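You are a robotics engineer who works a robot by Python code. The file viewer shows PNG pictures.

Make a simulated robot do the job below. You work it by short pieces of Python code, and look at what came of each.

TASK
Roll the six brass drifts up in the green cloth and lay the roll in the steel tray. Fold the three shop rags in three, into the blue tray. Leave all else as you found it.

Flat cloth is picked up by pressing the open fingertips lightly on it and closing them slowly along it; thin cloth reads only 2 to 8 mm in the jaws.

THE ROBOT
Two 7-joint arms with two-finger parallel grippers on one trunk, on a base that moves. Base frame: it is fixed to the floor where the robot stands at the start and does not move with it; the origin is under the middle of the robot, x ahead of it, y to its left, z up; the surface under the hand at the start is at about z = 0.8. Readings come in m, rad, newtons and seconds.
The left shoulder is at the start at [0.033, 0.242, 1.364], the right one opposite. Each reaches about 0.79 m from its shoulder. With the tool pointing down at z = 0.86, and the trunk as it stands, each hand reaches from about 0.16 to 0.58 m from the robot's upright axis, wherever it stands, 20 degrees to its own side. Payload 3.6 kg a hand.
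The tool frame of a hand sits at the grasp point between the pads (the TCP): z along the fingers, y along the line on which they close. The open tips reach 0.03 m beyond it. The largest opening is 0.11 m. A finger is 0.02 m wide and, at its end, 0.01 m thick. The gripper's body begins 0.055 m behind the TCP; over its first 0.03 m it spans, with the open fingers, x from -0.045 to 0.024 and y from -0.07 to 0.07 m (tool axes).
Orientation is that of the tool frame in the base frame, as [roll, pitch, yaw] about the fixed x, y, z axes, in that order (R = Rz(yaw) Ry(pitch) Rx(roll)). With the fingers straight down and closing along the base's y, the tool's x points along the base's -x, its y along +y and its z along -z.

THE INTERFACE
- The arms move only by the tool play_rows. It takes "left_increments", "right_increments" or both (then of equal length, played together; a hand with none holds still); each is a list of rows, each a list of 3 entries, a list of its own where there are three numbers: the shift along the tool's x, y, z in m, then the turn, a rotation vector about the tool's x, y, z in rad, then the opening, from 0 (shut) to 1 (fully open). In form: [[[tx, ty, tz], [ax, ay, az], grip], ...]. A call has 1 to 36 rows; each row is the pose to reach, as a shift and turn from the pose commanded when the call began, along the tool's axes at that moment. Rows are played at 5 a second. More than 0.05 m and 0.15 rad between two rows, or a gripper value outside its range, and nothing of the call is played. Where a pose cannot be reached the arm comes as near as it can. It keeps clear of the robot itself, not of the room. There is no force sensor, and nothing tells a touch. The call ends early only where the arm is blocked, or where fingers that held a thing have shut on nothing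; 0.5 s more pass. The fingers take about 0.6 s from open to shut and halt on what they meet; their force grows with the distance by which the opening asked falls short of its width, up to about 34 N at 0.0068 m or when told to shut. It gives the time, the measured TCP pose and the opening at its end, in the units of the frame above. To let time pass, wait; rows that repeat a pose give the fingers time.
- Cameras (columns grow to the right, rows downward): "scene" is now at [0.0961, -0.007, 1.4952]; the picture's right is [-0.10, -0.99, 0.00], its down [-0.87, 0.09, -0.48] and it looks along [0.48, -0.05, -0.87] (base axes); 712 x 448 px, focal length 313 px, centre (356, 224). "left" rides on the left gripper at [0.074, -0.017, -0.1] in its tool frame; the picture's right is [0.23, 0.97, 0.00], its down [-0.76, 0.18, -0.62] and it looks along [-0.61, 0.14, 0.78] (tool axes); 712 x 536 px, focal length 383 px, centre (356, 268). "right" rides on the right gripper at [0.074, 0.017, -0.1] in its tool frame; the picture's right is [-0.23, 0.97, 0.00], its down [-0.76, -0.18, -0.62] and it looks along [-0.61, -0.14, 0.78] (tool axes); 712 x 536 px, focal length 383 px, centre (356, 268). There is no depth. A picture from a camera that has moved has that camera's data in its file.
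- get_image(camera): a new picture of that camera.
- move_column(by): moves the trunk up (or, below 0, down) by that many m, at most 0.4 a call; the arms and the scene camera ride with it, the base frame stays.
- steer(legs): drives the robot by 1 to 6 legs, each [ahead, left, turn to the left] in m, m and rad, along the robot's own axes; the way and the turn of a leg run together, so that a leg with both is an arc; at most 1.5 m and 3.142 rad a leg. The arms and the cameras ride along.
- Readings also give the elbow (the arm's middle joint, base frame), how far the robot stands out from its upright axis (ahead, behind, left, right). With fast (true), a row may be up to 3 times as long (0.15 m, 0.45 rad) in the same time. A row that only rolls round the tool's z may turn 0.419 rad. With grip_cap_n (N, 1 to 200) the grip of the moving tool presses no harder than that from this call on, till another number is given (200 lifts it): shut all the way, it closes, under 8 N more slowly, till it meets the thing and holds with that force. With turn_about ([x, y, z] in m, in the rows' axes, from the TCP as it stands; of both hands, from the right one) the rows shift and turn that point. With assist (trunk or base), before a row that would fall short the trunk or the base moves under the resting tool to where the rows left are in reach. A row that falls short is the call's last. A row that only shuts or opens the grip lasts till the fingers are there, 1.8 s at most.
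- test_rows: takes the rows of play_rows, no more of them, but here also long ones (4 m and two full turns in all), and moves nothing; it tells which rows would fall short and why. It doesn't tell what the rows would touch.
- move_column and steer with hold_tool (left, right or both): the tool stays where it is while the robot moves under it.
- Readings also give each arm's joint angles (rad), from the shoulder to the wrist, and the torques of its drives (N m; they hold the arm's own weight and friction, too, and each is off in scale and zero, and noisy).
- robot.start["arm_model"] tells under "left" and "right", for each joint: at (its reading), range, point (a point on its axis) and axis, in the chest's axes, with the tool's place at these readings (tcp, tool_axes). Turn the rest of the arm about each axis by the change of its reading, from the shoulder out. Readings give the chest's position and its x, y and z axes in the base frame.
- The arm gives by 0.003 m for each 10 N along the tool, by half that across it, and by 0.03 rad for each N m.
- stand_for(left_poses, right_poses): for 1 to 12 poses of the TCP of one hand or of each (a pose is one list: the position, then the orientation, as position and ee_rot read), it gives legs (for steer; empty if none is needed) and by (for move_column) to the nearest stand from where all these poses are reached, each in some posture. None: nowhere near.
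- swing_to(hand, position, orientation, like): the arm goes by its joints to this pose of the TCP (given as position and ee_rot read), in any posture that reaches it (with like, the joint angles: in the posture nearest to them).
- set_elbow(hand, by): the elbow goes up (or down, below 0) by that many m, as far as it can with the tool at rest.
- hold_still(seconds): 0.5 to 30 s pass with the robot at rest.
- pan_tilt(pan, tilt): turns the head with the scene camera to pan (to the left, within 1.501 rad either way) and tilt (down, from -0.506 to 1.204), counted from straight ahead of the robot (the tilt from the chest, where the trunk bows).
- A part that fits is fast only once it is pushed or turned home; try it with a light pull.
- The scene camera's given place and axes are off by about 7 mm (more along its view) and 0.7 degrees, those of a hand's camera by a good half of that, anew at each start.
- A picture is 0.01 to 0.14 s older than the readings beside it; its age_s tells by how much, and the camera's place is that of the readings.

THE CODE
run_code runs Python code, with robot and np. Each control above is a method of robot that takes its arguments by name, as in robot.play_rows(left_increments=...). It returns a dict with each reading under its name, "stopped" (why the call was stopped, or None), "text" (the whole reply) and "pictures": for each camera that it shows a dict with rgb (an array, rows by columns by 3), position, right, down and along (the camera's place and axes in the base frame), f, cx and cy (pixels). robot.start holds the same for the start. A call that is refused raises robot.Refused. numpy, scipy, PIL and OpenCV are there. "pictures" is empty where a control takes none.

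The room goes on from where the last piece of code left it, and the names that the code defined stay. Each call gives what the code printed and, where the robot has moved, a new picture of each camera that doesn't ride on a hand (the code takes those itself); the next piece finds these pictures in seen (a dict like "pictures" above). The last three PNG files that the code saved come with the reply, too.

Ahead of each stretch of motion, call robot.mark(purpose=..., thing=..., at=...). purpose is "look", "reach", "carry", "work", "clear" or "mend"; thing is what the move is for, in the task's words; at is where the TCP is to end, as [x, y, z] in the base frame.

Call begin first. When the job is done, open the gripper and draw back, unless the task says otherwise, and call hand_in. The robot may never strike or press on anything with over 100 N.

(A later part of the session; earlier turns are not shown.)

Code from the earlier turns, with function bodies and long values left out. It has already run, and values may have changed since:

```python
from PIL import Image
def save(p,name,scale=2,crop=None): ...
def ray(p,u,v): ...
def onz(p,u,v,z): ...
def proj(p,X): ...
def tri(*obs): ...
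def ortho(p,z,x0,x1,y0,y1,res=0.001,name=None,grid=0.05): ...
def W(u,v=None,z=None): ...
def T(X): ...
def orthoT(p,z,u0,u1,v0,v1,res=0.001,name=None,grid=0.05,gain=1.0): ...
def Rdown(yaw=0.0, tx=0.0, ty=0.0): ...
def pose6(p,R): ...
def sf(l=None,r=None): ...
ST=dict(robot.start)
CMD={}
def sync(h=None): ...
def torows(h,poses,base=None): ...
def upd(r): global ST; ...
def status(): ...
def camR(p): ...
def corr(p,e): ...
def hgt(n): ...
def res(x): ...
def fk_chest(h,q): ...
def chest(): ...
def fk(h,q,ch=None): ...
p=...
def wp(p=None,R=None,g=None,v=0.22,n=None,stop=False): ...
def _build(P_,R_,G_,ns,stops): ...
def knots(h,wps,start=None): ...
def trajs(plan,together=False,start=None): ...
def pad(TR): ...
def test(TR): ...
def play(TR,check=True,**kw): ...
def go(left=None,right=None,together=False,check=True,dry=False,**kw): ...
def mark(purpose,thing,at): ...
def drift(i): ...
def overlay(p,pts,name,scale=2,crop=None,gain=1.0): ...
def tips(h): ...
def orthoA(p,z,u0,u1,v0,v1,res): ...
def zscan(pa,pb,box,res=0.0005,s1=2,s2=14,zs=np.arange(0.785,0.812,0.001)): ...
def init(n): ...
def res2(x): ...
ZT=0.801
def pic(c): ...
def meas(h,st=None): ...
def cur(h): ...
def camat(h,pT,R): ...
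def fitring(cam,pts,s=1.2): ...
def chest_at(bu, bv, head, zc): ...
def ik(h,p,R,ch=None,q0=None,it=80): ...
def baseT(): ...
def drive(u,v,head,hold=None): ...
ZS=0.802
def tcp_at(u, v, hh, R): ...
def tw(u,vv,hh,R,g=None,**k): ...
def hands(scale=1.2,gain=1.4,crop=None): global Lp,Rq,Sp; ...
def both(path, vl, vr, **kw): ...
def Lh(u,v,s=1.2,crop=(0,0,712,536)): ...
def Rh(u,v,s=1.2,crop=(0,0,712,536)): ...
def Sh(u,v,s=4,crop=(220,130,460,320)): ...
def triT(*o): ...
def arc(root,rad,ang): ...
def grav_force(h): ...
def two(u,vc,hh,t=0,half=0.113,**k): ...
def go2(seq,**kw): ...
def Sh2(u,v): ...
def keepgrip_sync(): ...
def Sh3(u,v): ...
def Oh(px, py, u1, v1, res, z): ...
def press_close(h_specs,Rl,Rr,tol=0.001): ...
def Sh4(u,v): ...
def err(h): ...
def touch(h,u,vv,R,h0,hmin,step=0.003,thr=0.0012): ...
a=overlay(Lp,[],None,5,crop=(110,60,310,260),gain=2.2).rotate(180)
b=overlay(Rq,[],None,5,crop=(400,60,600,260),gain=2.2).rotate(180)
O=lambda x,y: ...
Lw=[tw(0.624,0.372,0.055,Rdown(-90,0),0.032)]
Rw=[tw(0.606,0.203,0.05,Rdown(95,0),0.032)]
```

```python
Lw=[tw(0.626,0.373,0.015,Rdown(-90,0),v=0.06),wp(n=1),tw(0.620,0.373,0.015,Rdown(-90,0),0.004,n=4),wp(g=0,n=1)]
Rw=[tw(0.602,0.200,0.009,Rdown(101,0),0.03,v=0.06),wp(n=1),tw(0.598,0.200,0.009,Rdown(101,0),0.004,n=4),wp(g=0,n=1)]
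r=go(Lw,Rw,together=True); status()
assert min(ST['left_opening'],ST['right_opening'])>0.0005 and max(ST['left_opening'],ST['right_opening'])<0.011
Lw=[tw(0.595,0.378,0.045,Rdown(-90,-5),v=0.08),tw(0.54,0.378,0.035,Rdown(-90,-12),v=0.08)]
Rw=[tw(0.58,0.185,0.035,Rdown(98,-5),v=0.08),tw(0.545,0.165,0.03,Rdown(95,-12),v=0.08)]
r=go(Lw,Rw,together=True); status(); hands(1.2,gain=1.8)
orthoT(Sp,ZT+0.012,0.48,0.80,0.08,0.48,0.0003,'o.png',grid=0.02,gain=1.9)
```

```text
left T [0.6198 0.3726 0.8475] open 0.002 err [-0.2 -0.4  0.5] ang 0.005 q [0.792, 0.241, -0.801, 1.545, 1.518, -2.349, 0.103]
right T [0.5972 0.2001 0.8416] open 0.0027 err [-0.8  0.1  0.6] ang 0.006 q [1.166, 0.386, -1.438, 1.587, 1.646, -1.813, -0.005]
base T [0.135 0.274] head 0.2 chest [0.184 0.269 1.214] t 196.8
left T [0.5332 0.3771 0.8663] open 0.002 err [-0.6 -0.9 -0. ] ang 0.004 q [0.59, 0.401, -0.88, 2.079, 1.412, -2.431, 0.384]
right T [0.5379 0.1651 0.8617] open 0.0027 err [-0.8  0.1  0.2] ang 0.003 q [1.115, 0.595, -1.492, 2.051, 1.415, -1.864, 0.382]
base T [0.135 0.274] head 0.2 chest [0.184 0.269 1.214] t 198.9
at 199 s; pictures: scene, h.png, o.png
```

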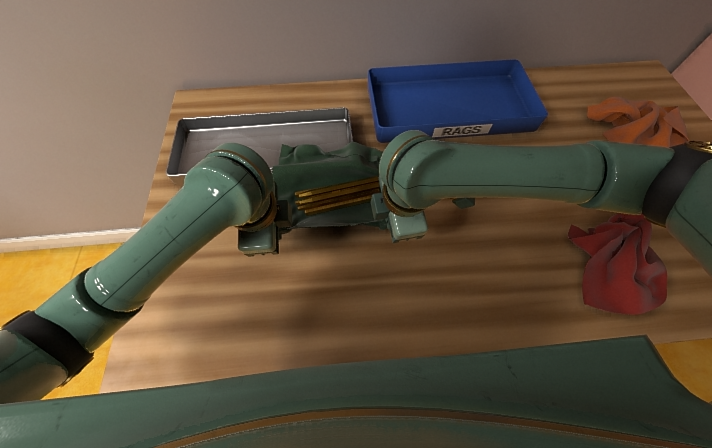

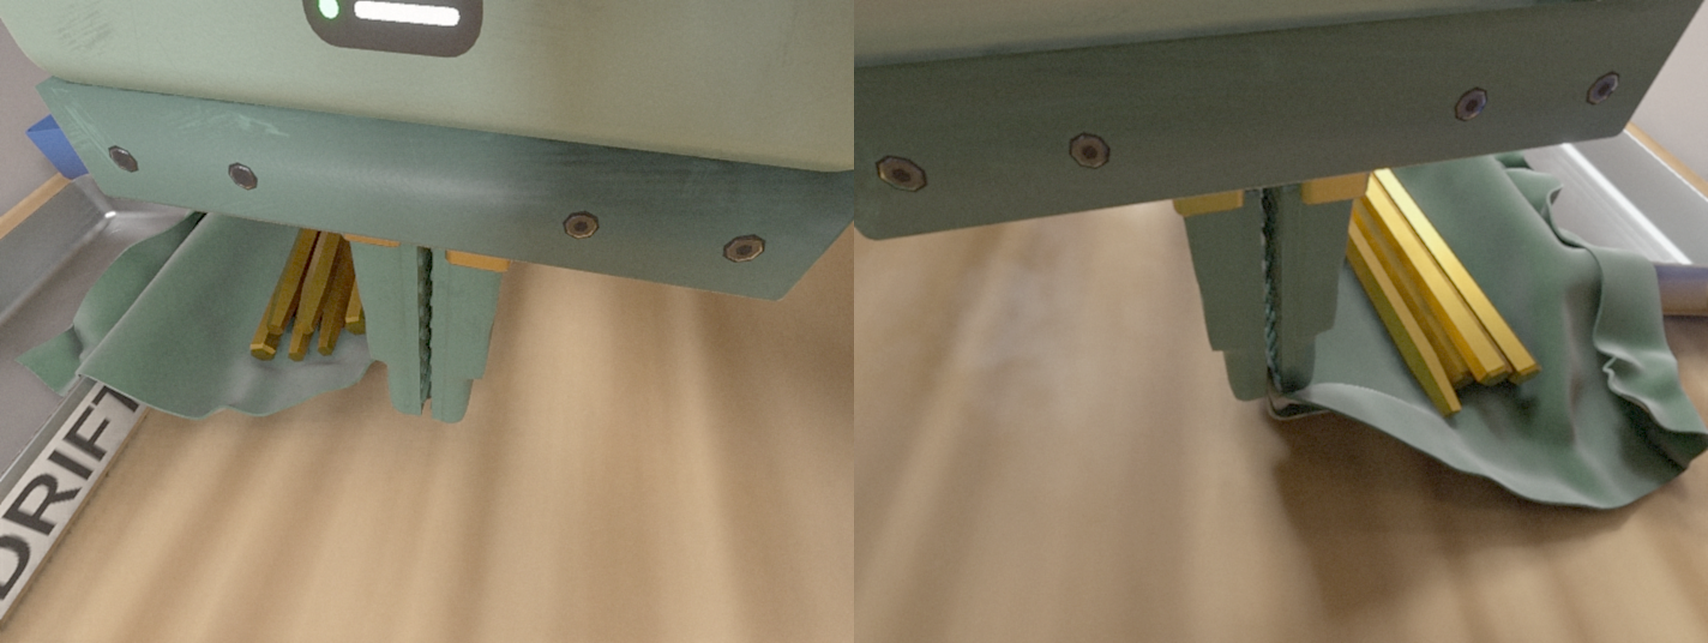

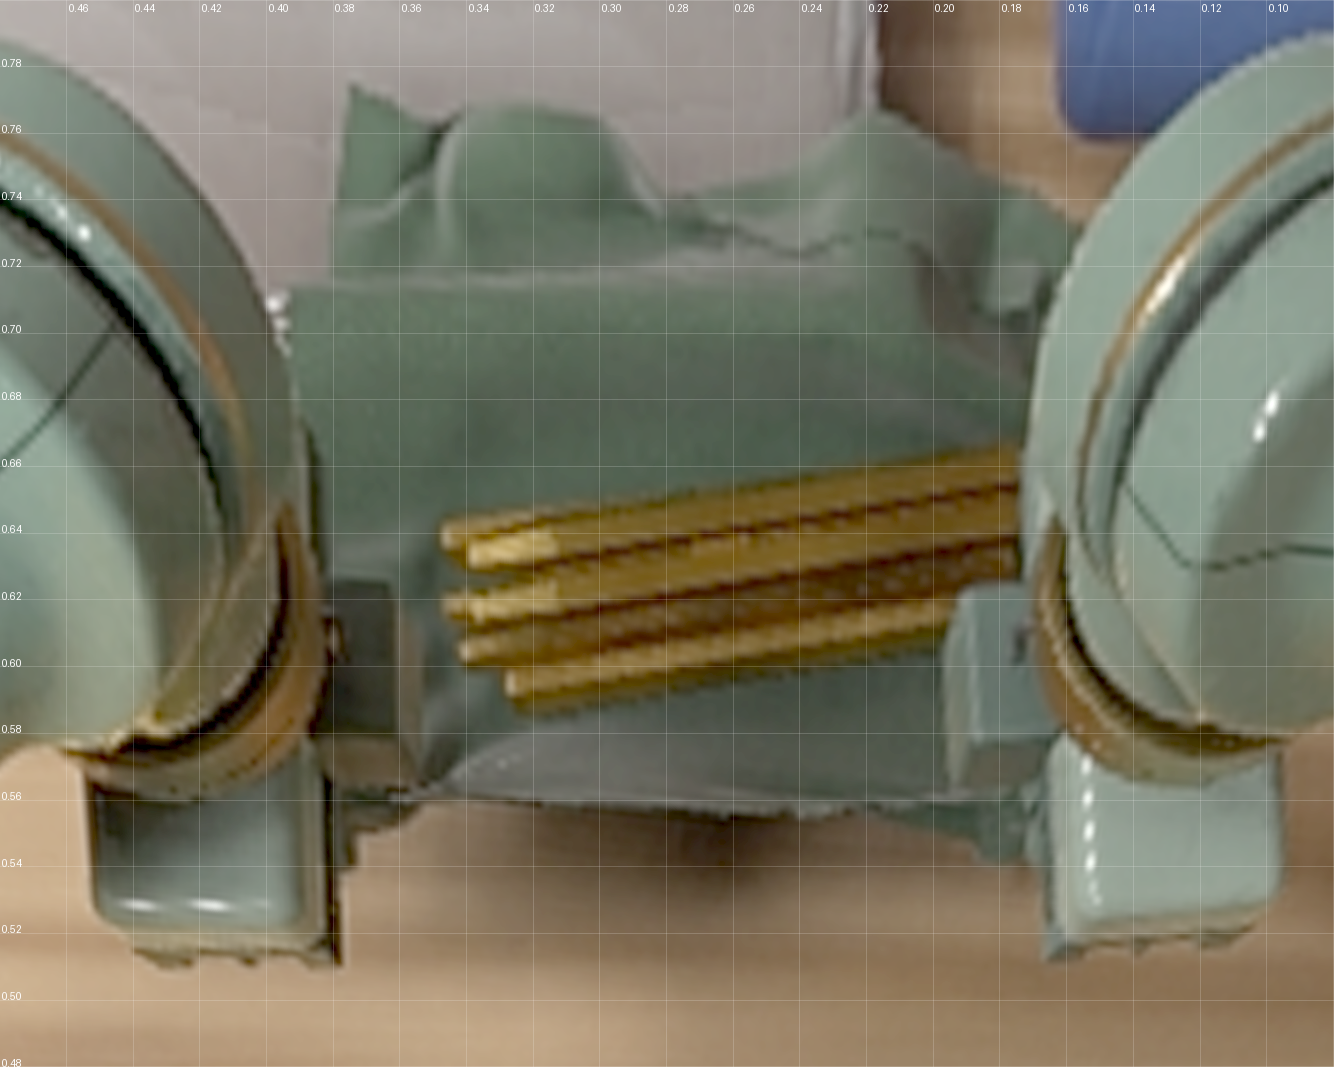

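```python
Lw=[tw(0.52,0.376,0.014,Rdown(-90,-10),v=0.06),tw(0.41,0.374,0.008,Rdown(-90,-8),v=0.08)]
Rw=[tw(0.52,0.163,0.014,Rdown(93,-10),v=0.06),tw(0.392,0.162,0.008,Rdown(90,-8),v=0.08)]
r=go(Lw,Rw,together=True); status(); hands(1.2,gain=1.8)
orthoT(Sp,ZT+0.006,0.36,0.74,0.08,0.48,0.00035,'o.png',grid=0.02,gain=1.9)
```

```text
left T [0.4049 0.3735 0.8398] open 0.002 err [-1.  -0.5  0.1] ang 0.004 q [0.363, 0.482, -1.052, 2.351, 1.356, -2.539, 0.66]
right T [0.3874 0.1626 0.841 ] open 0.0027 err [-0.4  0.6  1.3] ang 0.006 q [0.958, 0.614, -1.696, 2.396, 1.318, -2.073, 0.909]
base T [0.135 0.274] head 0.2 chest [0.184 0.269 1.214] t 201.5
at 202 s; pictures: scene, h.png, o.png
```

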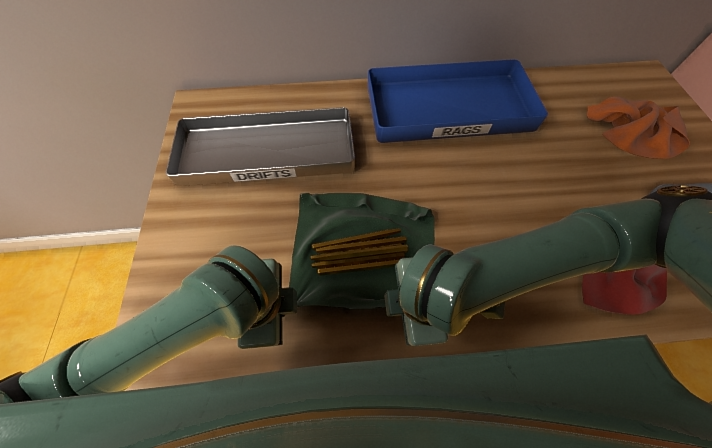

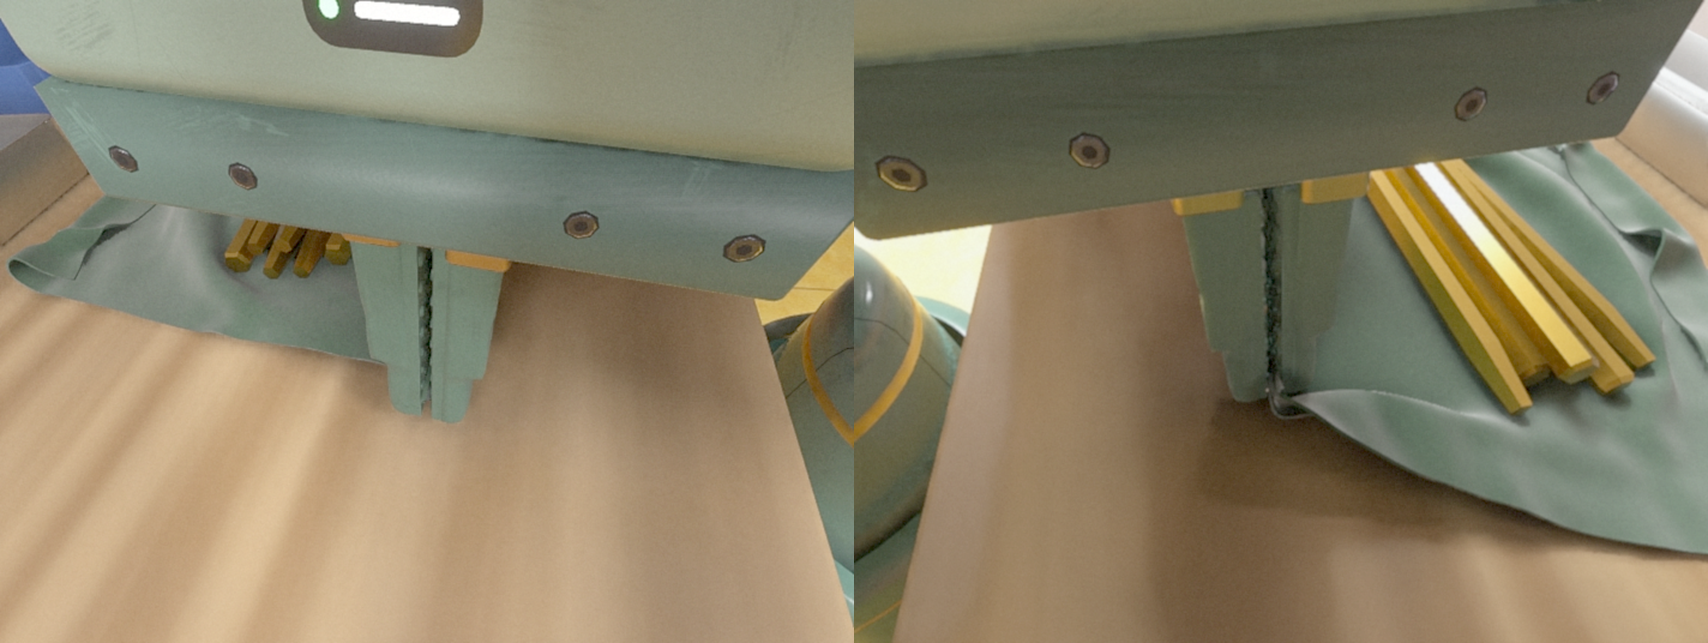

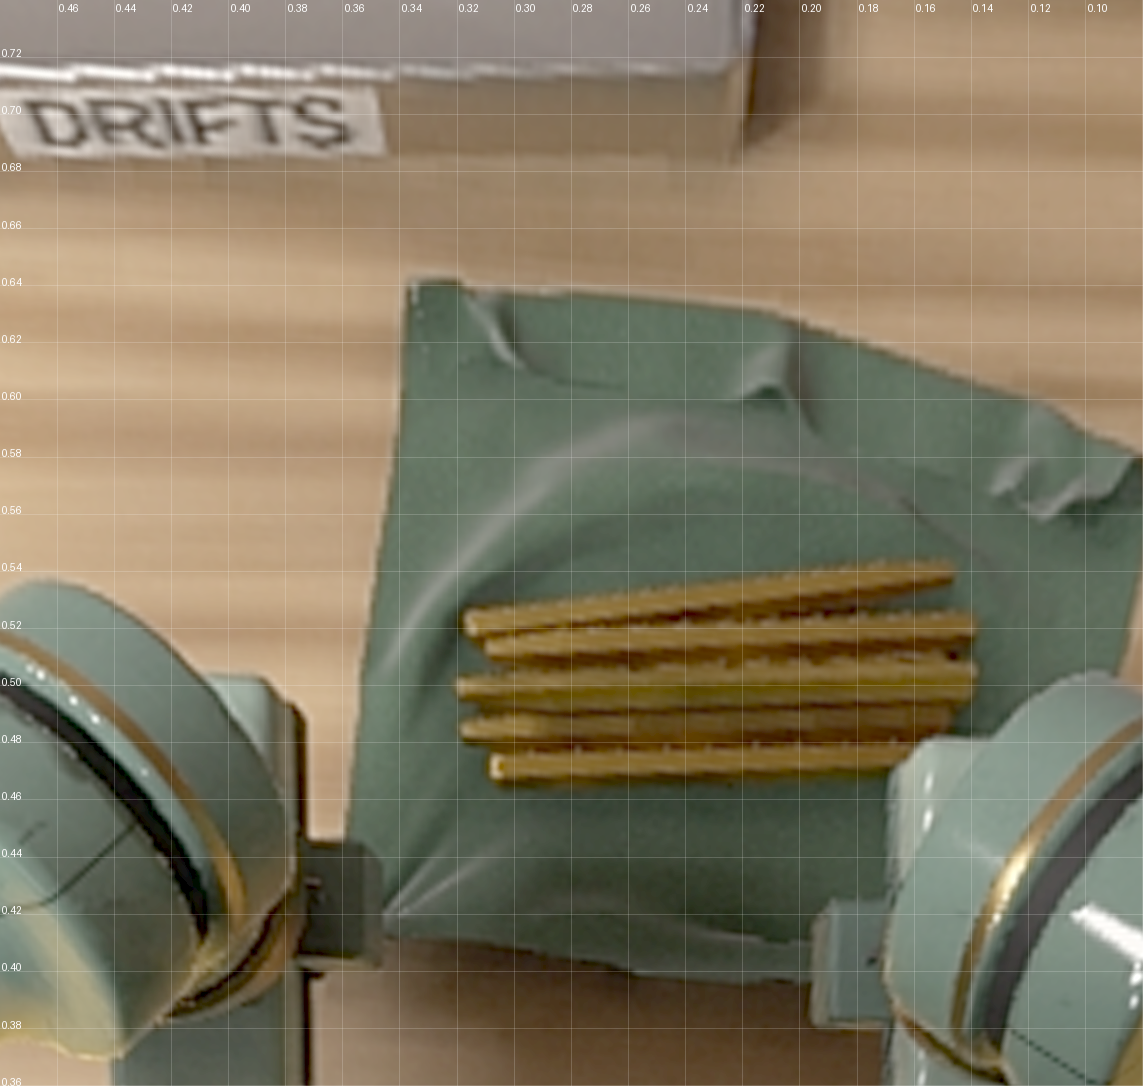

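```python
status()
hands(1.2)
orthoT(Sp,ZT,0.3,0.9,-0.05,0.62,0.0007,'o.png')
overlay(Sp,[], 's.png',2)
```

```text
left T [0.4049 0.3735 0.8398] open 0.002 err [-1.  -0.5  0.1] ang 0.004 q [0.363, 0.482, -1.052, 2.351, 1.356, -2.539, 0.66]
right T [0.3874 0.1626 0.841 ] open 0.0027 err [-0.4  0.6  1.3] ang 0.006 q [0.958, 0.614, -1.696, 2.396, 1.318, -2.073, 0.909]
base T [0.135 0.274] head 0.2 chest [0.184 0.269 1.214] t 201.5
at 202 s; pictures: h.png, o.png, s.png
```

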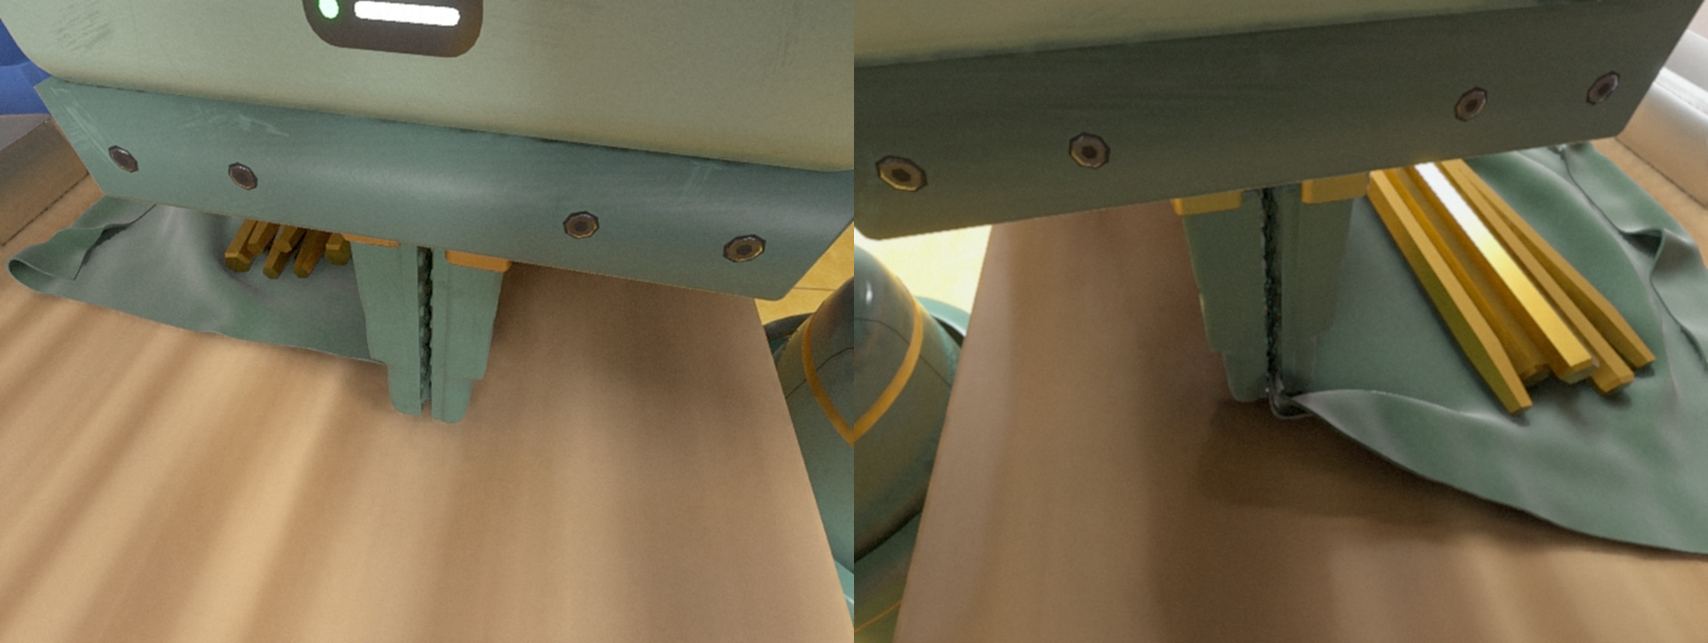

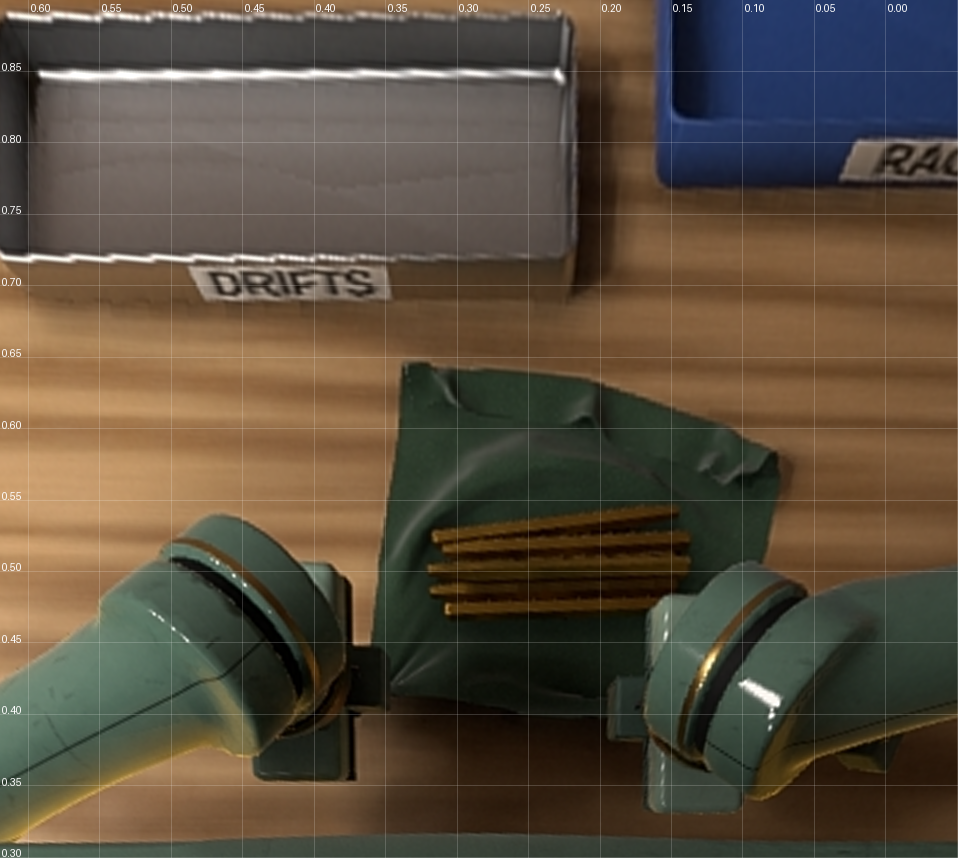

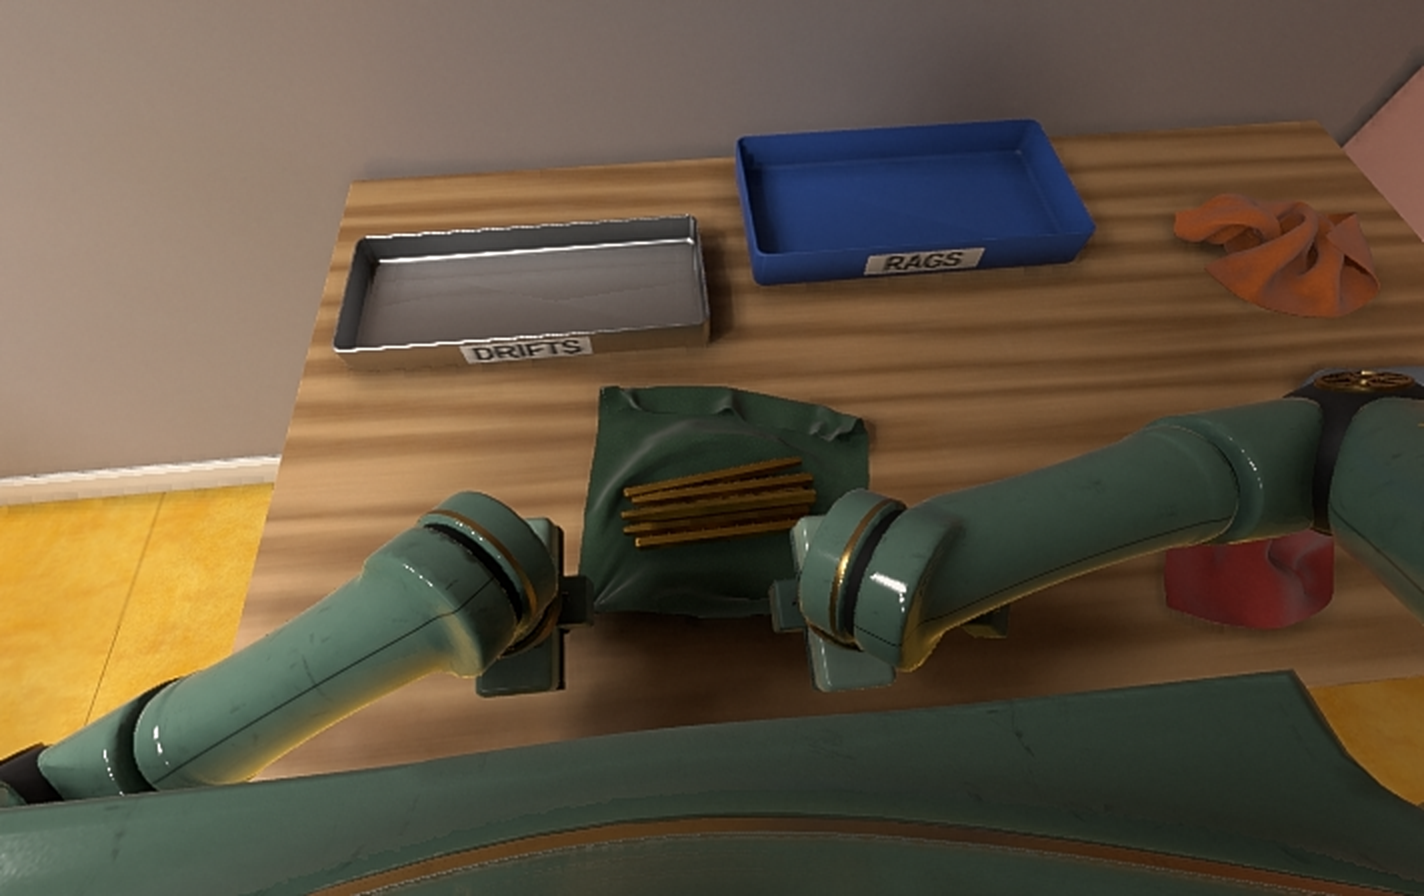

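```python
overlay(Rq,[],None,3.5,crop=(200,130,480,330),gain=1.8).rotate(180).save('a.png')
overlay(Sp,[],'b.png',7,crop=(275,185,450,330),gain=1.8)
```

```text
at 202 s; pictures: a.png, b.png
```

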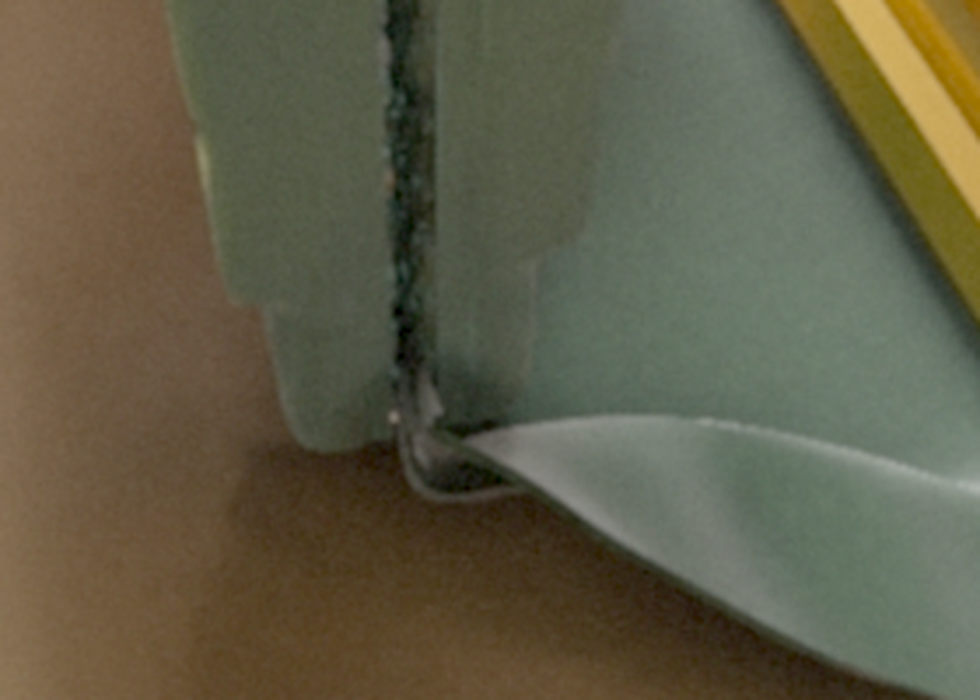

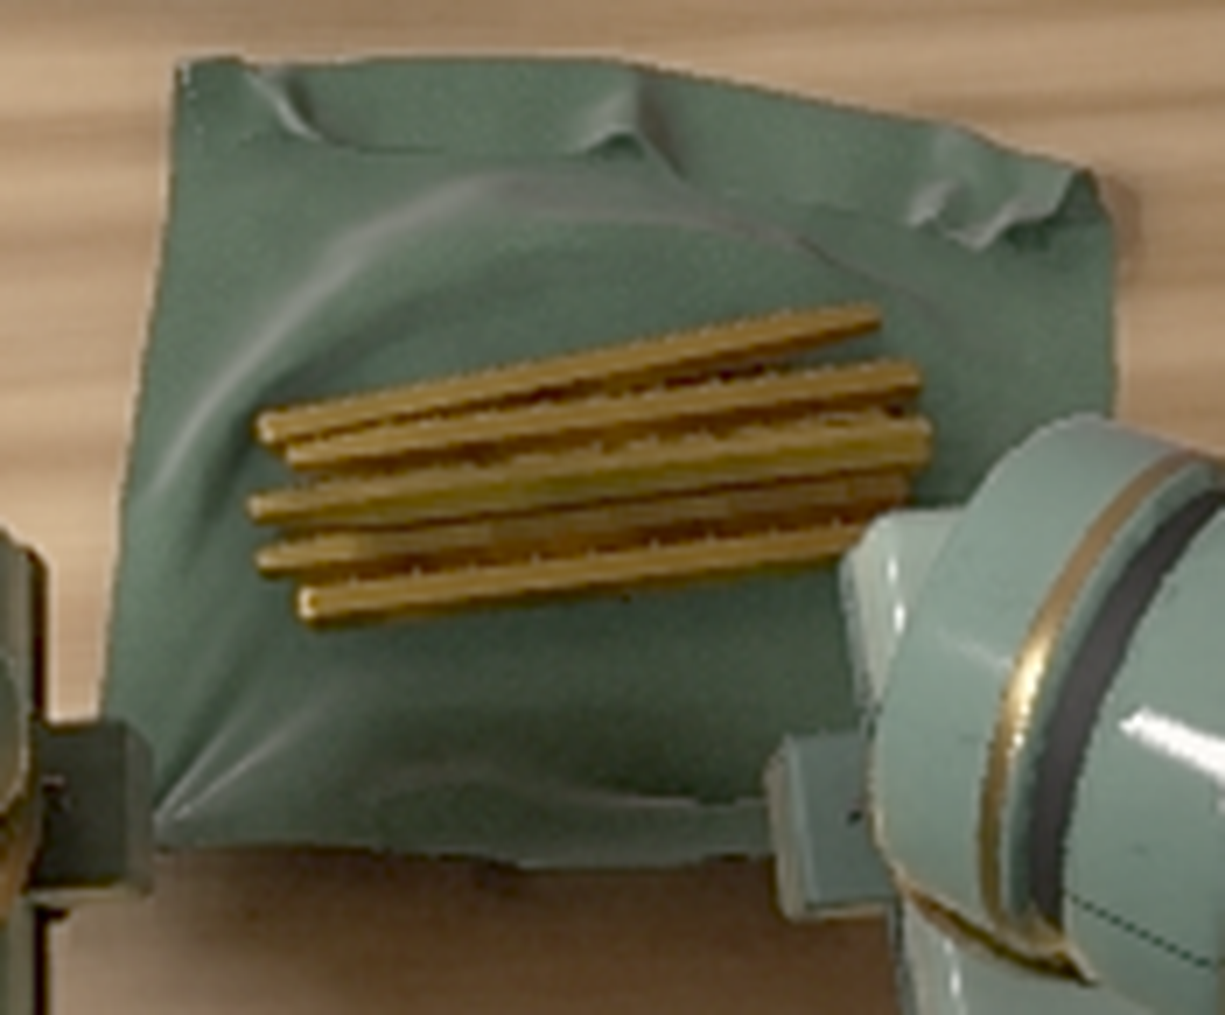

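```python
mark('mend','green cloth',[0.40,0.07,0.90])
R=Rdown(90,-8)
go(right=[tw(0.392,0.162,0.008,R,g=0.028,n=2),tw(0.39,0.155,0.035,R,g=0.034,n=2),tw(0.40,0.07,0.085,R,g=0.034)])
hands(1.2,1.6)
overlay(Sp,[],'b.png',6,crop=(275,185,470,345),gain=1.8)
```

```text
NOT PLAYED 7 right hand would fall short: row 5, 6, 7 (row 5: joint 4 at its end (1 is at the shoulder); short by 0.015 m and 0.0 rad; the last pose is in reach with the trunk moved by 0.1 m; with assist the robot looks for a place from which the rows are in reach)
Traceback (most recent call last):
  File "code82", line 3, in <module>
    go(right=[tw(0.392,0.162,0.008,R,g=0.028,n=2),tw(0.39,0.155,0.035,R,g=0.034,n=2),tw(0.40,0.07,0.085,R,g=0.034)])
    ~~^^^^^^^^^^^^^^^^^^^^^^^^^^^^^^^^^^^^^^^^^^^^^^^^^^^^^^^^^^^^^^^^^^^^^^^^^^^^^^^^^^^^^^^^^^^^^^^^^^^^^^^^^^^^^^
  File "code10", line 69, in go
    return play(TR,check,**kw)
  File "code10", line 55, in play
    if not ok: print('NOT PLAYED',n,txt); raise RuntimeError('unreachable')
                                          ^^^^^^^^^^^^^^^^^^^^^^^^^^^^^^^^^
RuntimeError: unreachable
at 202 s; pictures: scene
```

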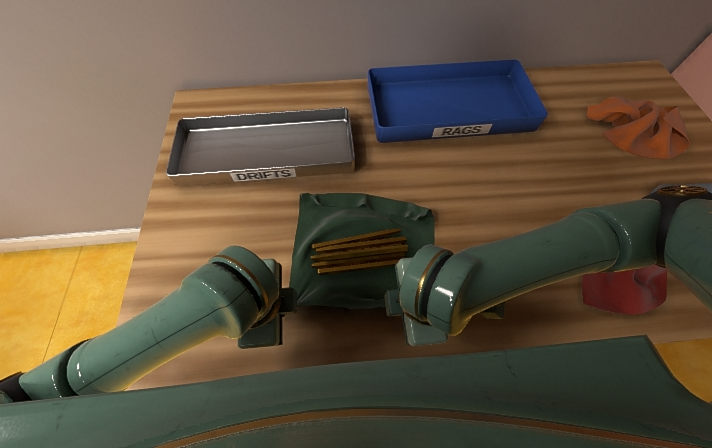

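```python
mark('mend','green cloth',[0.39,0.162,0.84])
r=drive(0.065,0.274,0,hold='both'); print(r['stopped']); status()
mark('mend','green cloth',[0.40,0.07,0.90])
R=Rdown(90,-8)
p=T(cur('right')[0]+cur('right')[1]@[0,0,0.03]); print(p)
go(right=[tw(p[0],p[1],0.008,R,g=0.028,n=2),tw(0.39,0.155,0.035,R,g=0.034,n=2),tw(0.40,0.07,0.085,R,g=0.034)])
hands(1.2,1.6)
overlay(Sp,[],'b.png',6,crop=(275,165,470,325),gain=1.8)
```

```text
None
left T [0.4029 0.3749 0.8394] open 0.002 err [0. 0. 0.] ang 0.0 q [0.475, 0.438, -0.944, 2.171, 1.388, -2.438, 0.466]
right T [0.385  0.1632 0.8414] open 0.0027 err [0. 0. 0.] ang 0.0 q [1.03, 0.625, -1.587, 2.227, 1.377, -1.93, 0.66]
base T [0.065 0.27 ] head 0.1 chest [0.112 0.27  1.213] t 203.5
Traceback (most recent call last):
  File "code83", line 5, in <module>
    p=T(cur('right')[0]+cur('right')[1]@[0,0,0.03]); print(p)
                        ~~~~~~~~~~~~~~~^~~~~~~~~~~
TypeError: unsupported operand type(s) for @: 'numpy.float64' and 'list'
at 204 s; pictures: scene
```

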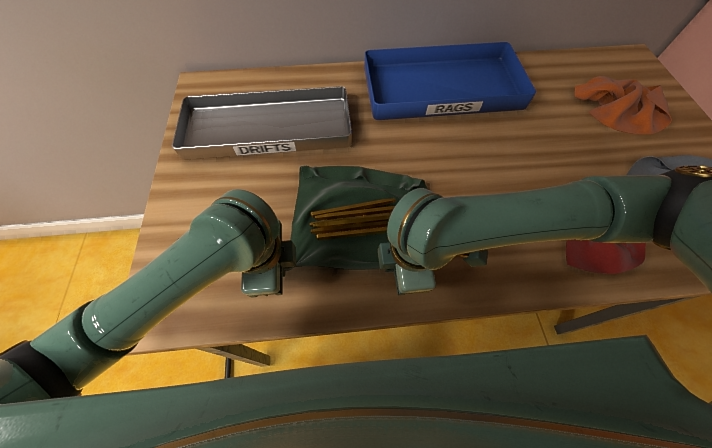

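```python
def tip(h):
    p,R=CMD[h][0],CMD[h][1]
    t=T(p+R@[0,0,0.03]); return np.array([t[0],t[1],t[2]-ZS-0.01*abs(R[2,0])])
print(tip('left'),tip('right'))
mark('mend','green cloth',[0.40,0.07,0.90])
R=Rdown(90,-8); p=tip('right')
go(right=[tw(p[0],p[1],0.008,R,g=0.028,n=2),tw(0.39,0.155,0.035,R,g=0.034,n=2),tw(0.40,0.07,0.085,R,g=0.034)])
hands(1.2,1.6)
overlay(Sp,[],'b.png',6,crop=(275,155,470,315),gain=1.8)
```

```text
[0.40718167 0.3748411  0.00772033] [0.38924945 0.16319383 0.0097177 ]
at 206 s; pictures: scene, h.png, b.png
```

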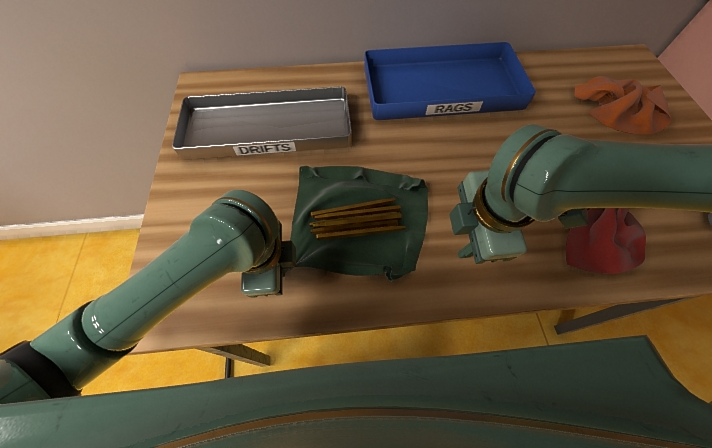

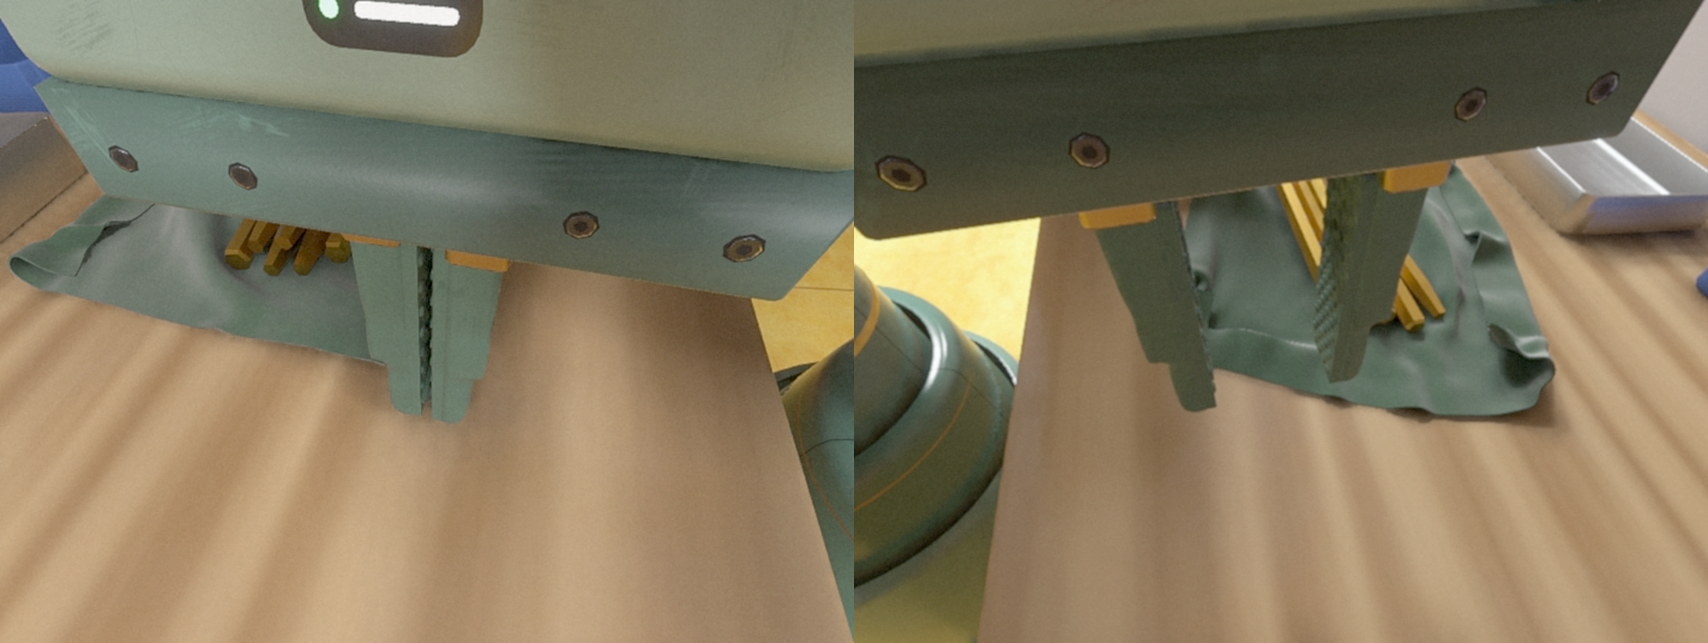

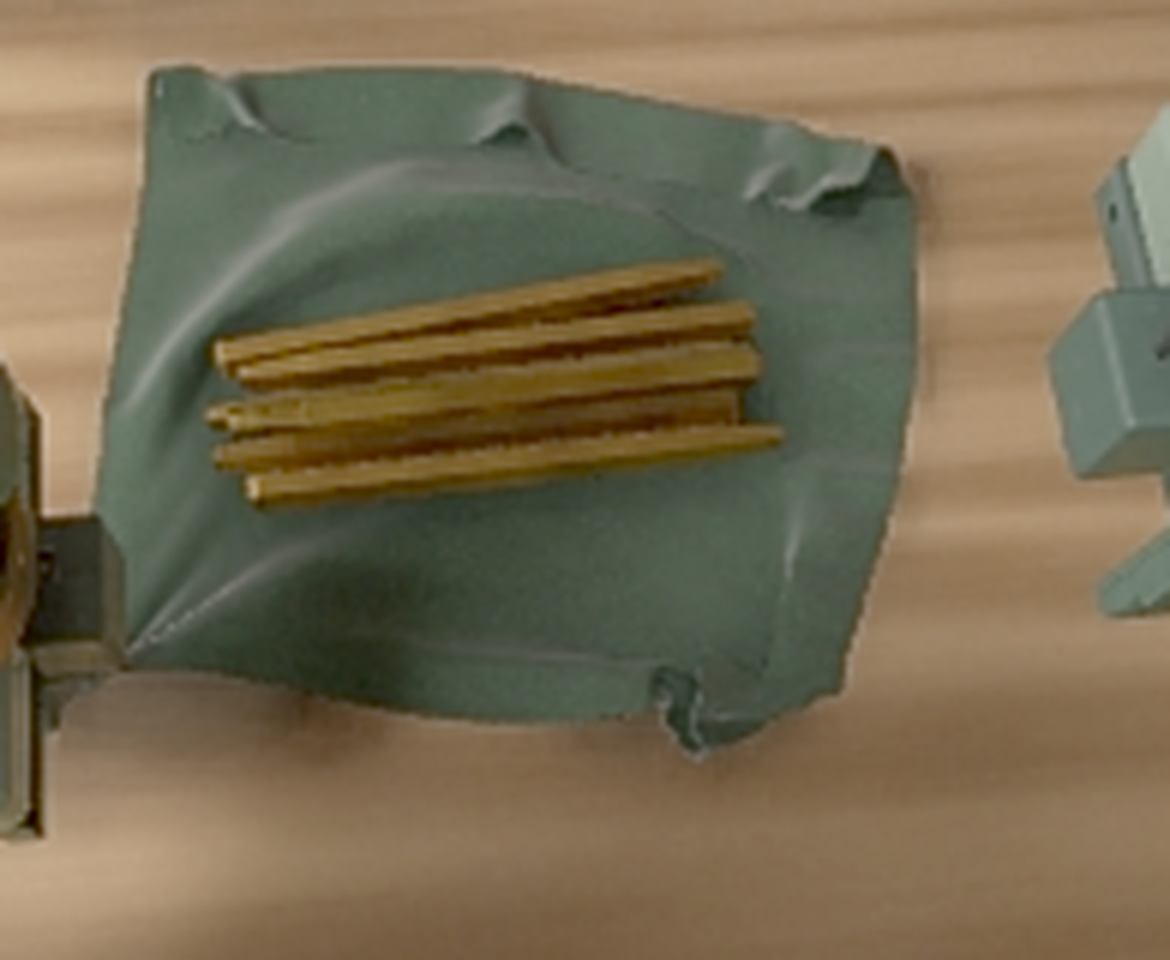

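```python
a=orthoT(Sp,ZT+0.002,0.33,0.70,0.03,0.40,0.0004,None,gain=1.8); b=orthoT(Rq,ZT+0.002,0.33,0.70,0.03,0.40,0.0004,None,gain=1.6)
Image.fromarray(np.hstack([np.array(a),np.array(b)])).save('o.png')
```

```text
at 206 s; pictures: o.png
```

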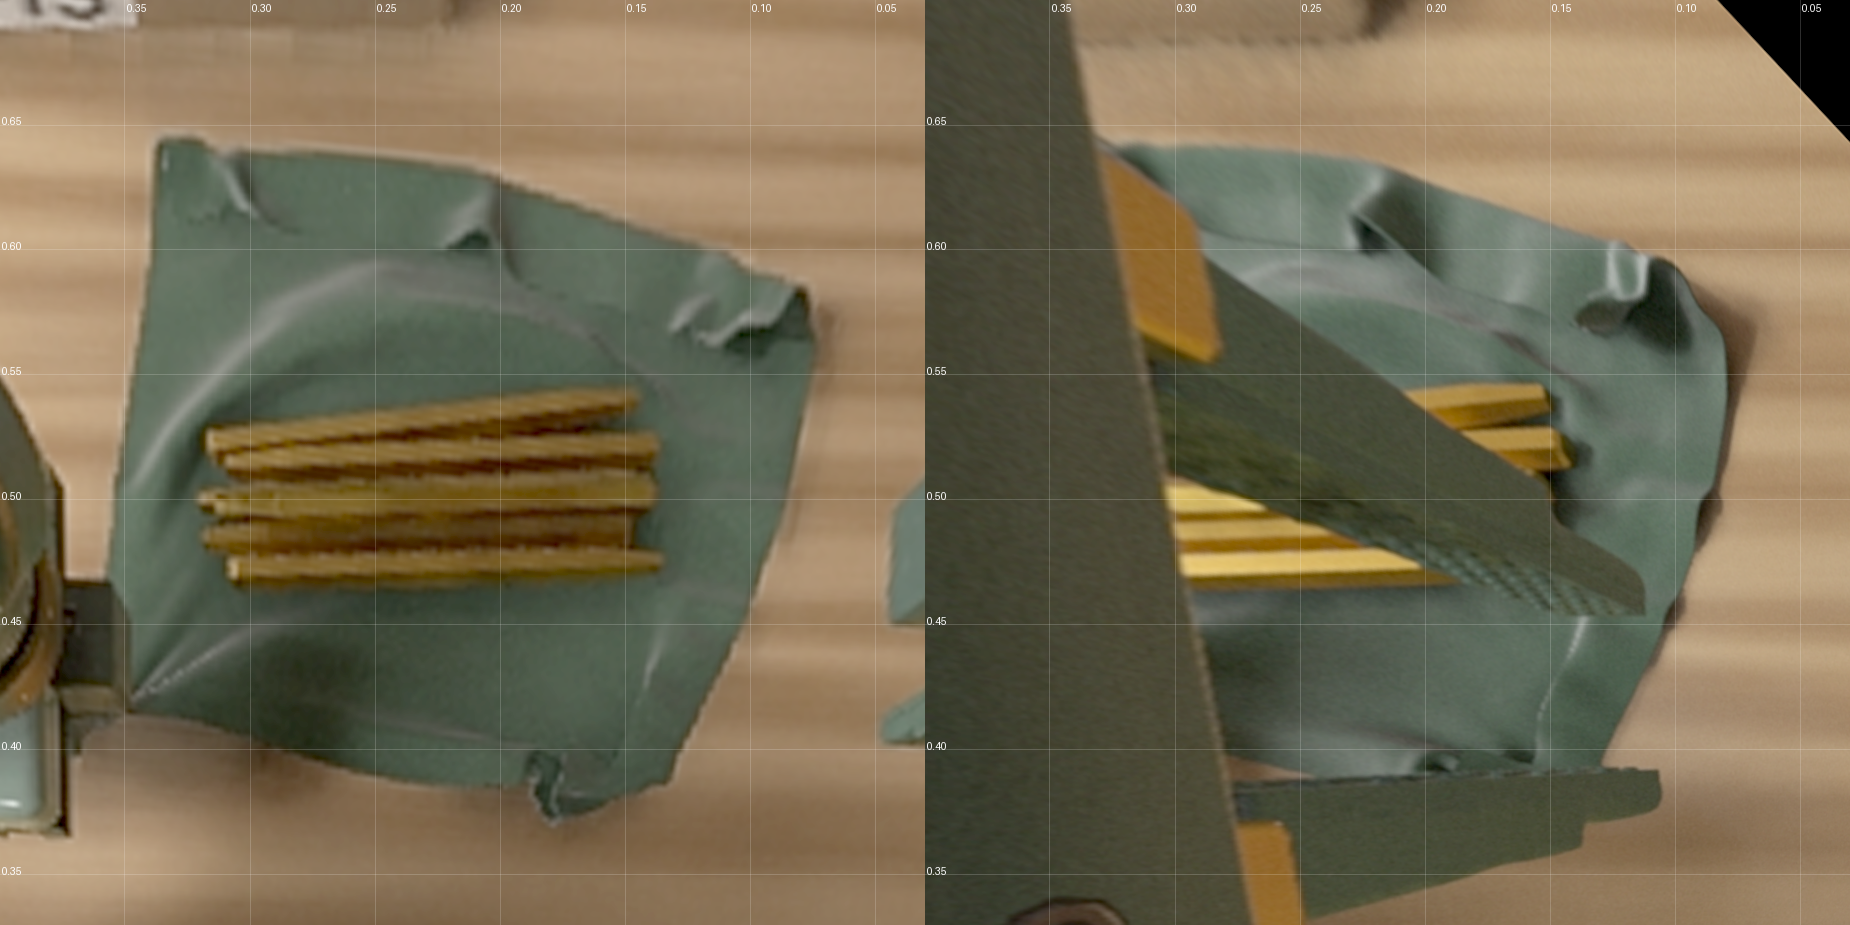

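```python
mark('mend','green cloth',[0.375,0.12,0.87])
R=Rdown(90,-4)
go(right=[tw(0.372,0.118,0.04,R,g=0.05,v=0.15)])
hands(1.2,1.6)
overlay(Rq,[],None,3.2,crop=(200,170,560,430),gain=1.7).rotate(180).save('a.png')
orthoT(Rq,ZT+0.002,0.33,0.50,0.07,0.27,0.0002,'o.png',gain=1.7,grid=0.02)
```

```text
at 207 s; pictures: scene, h.png, a.png, o.png
```

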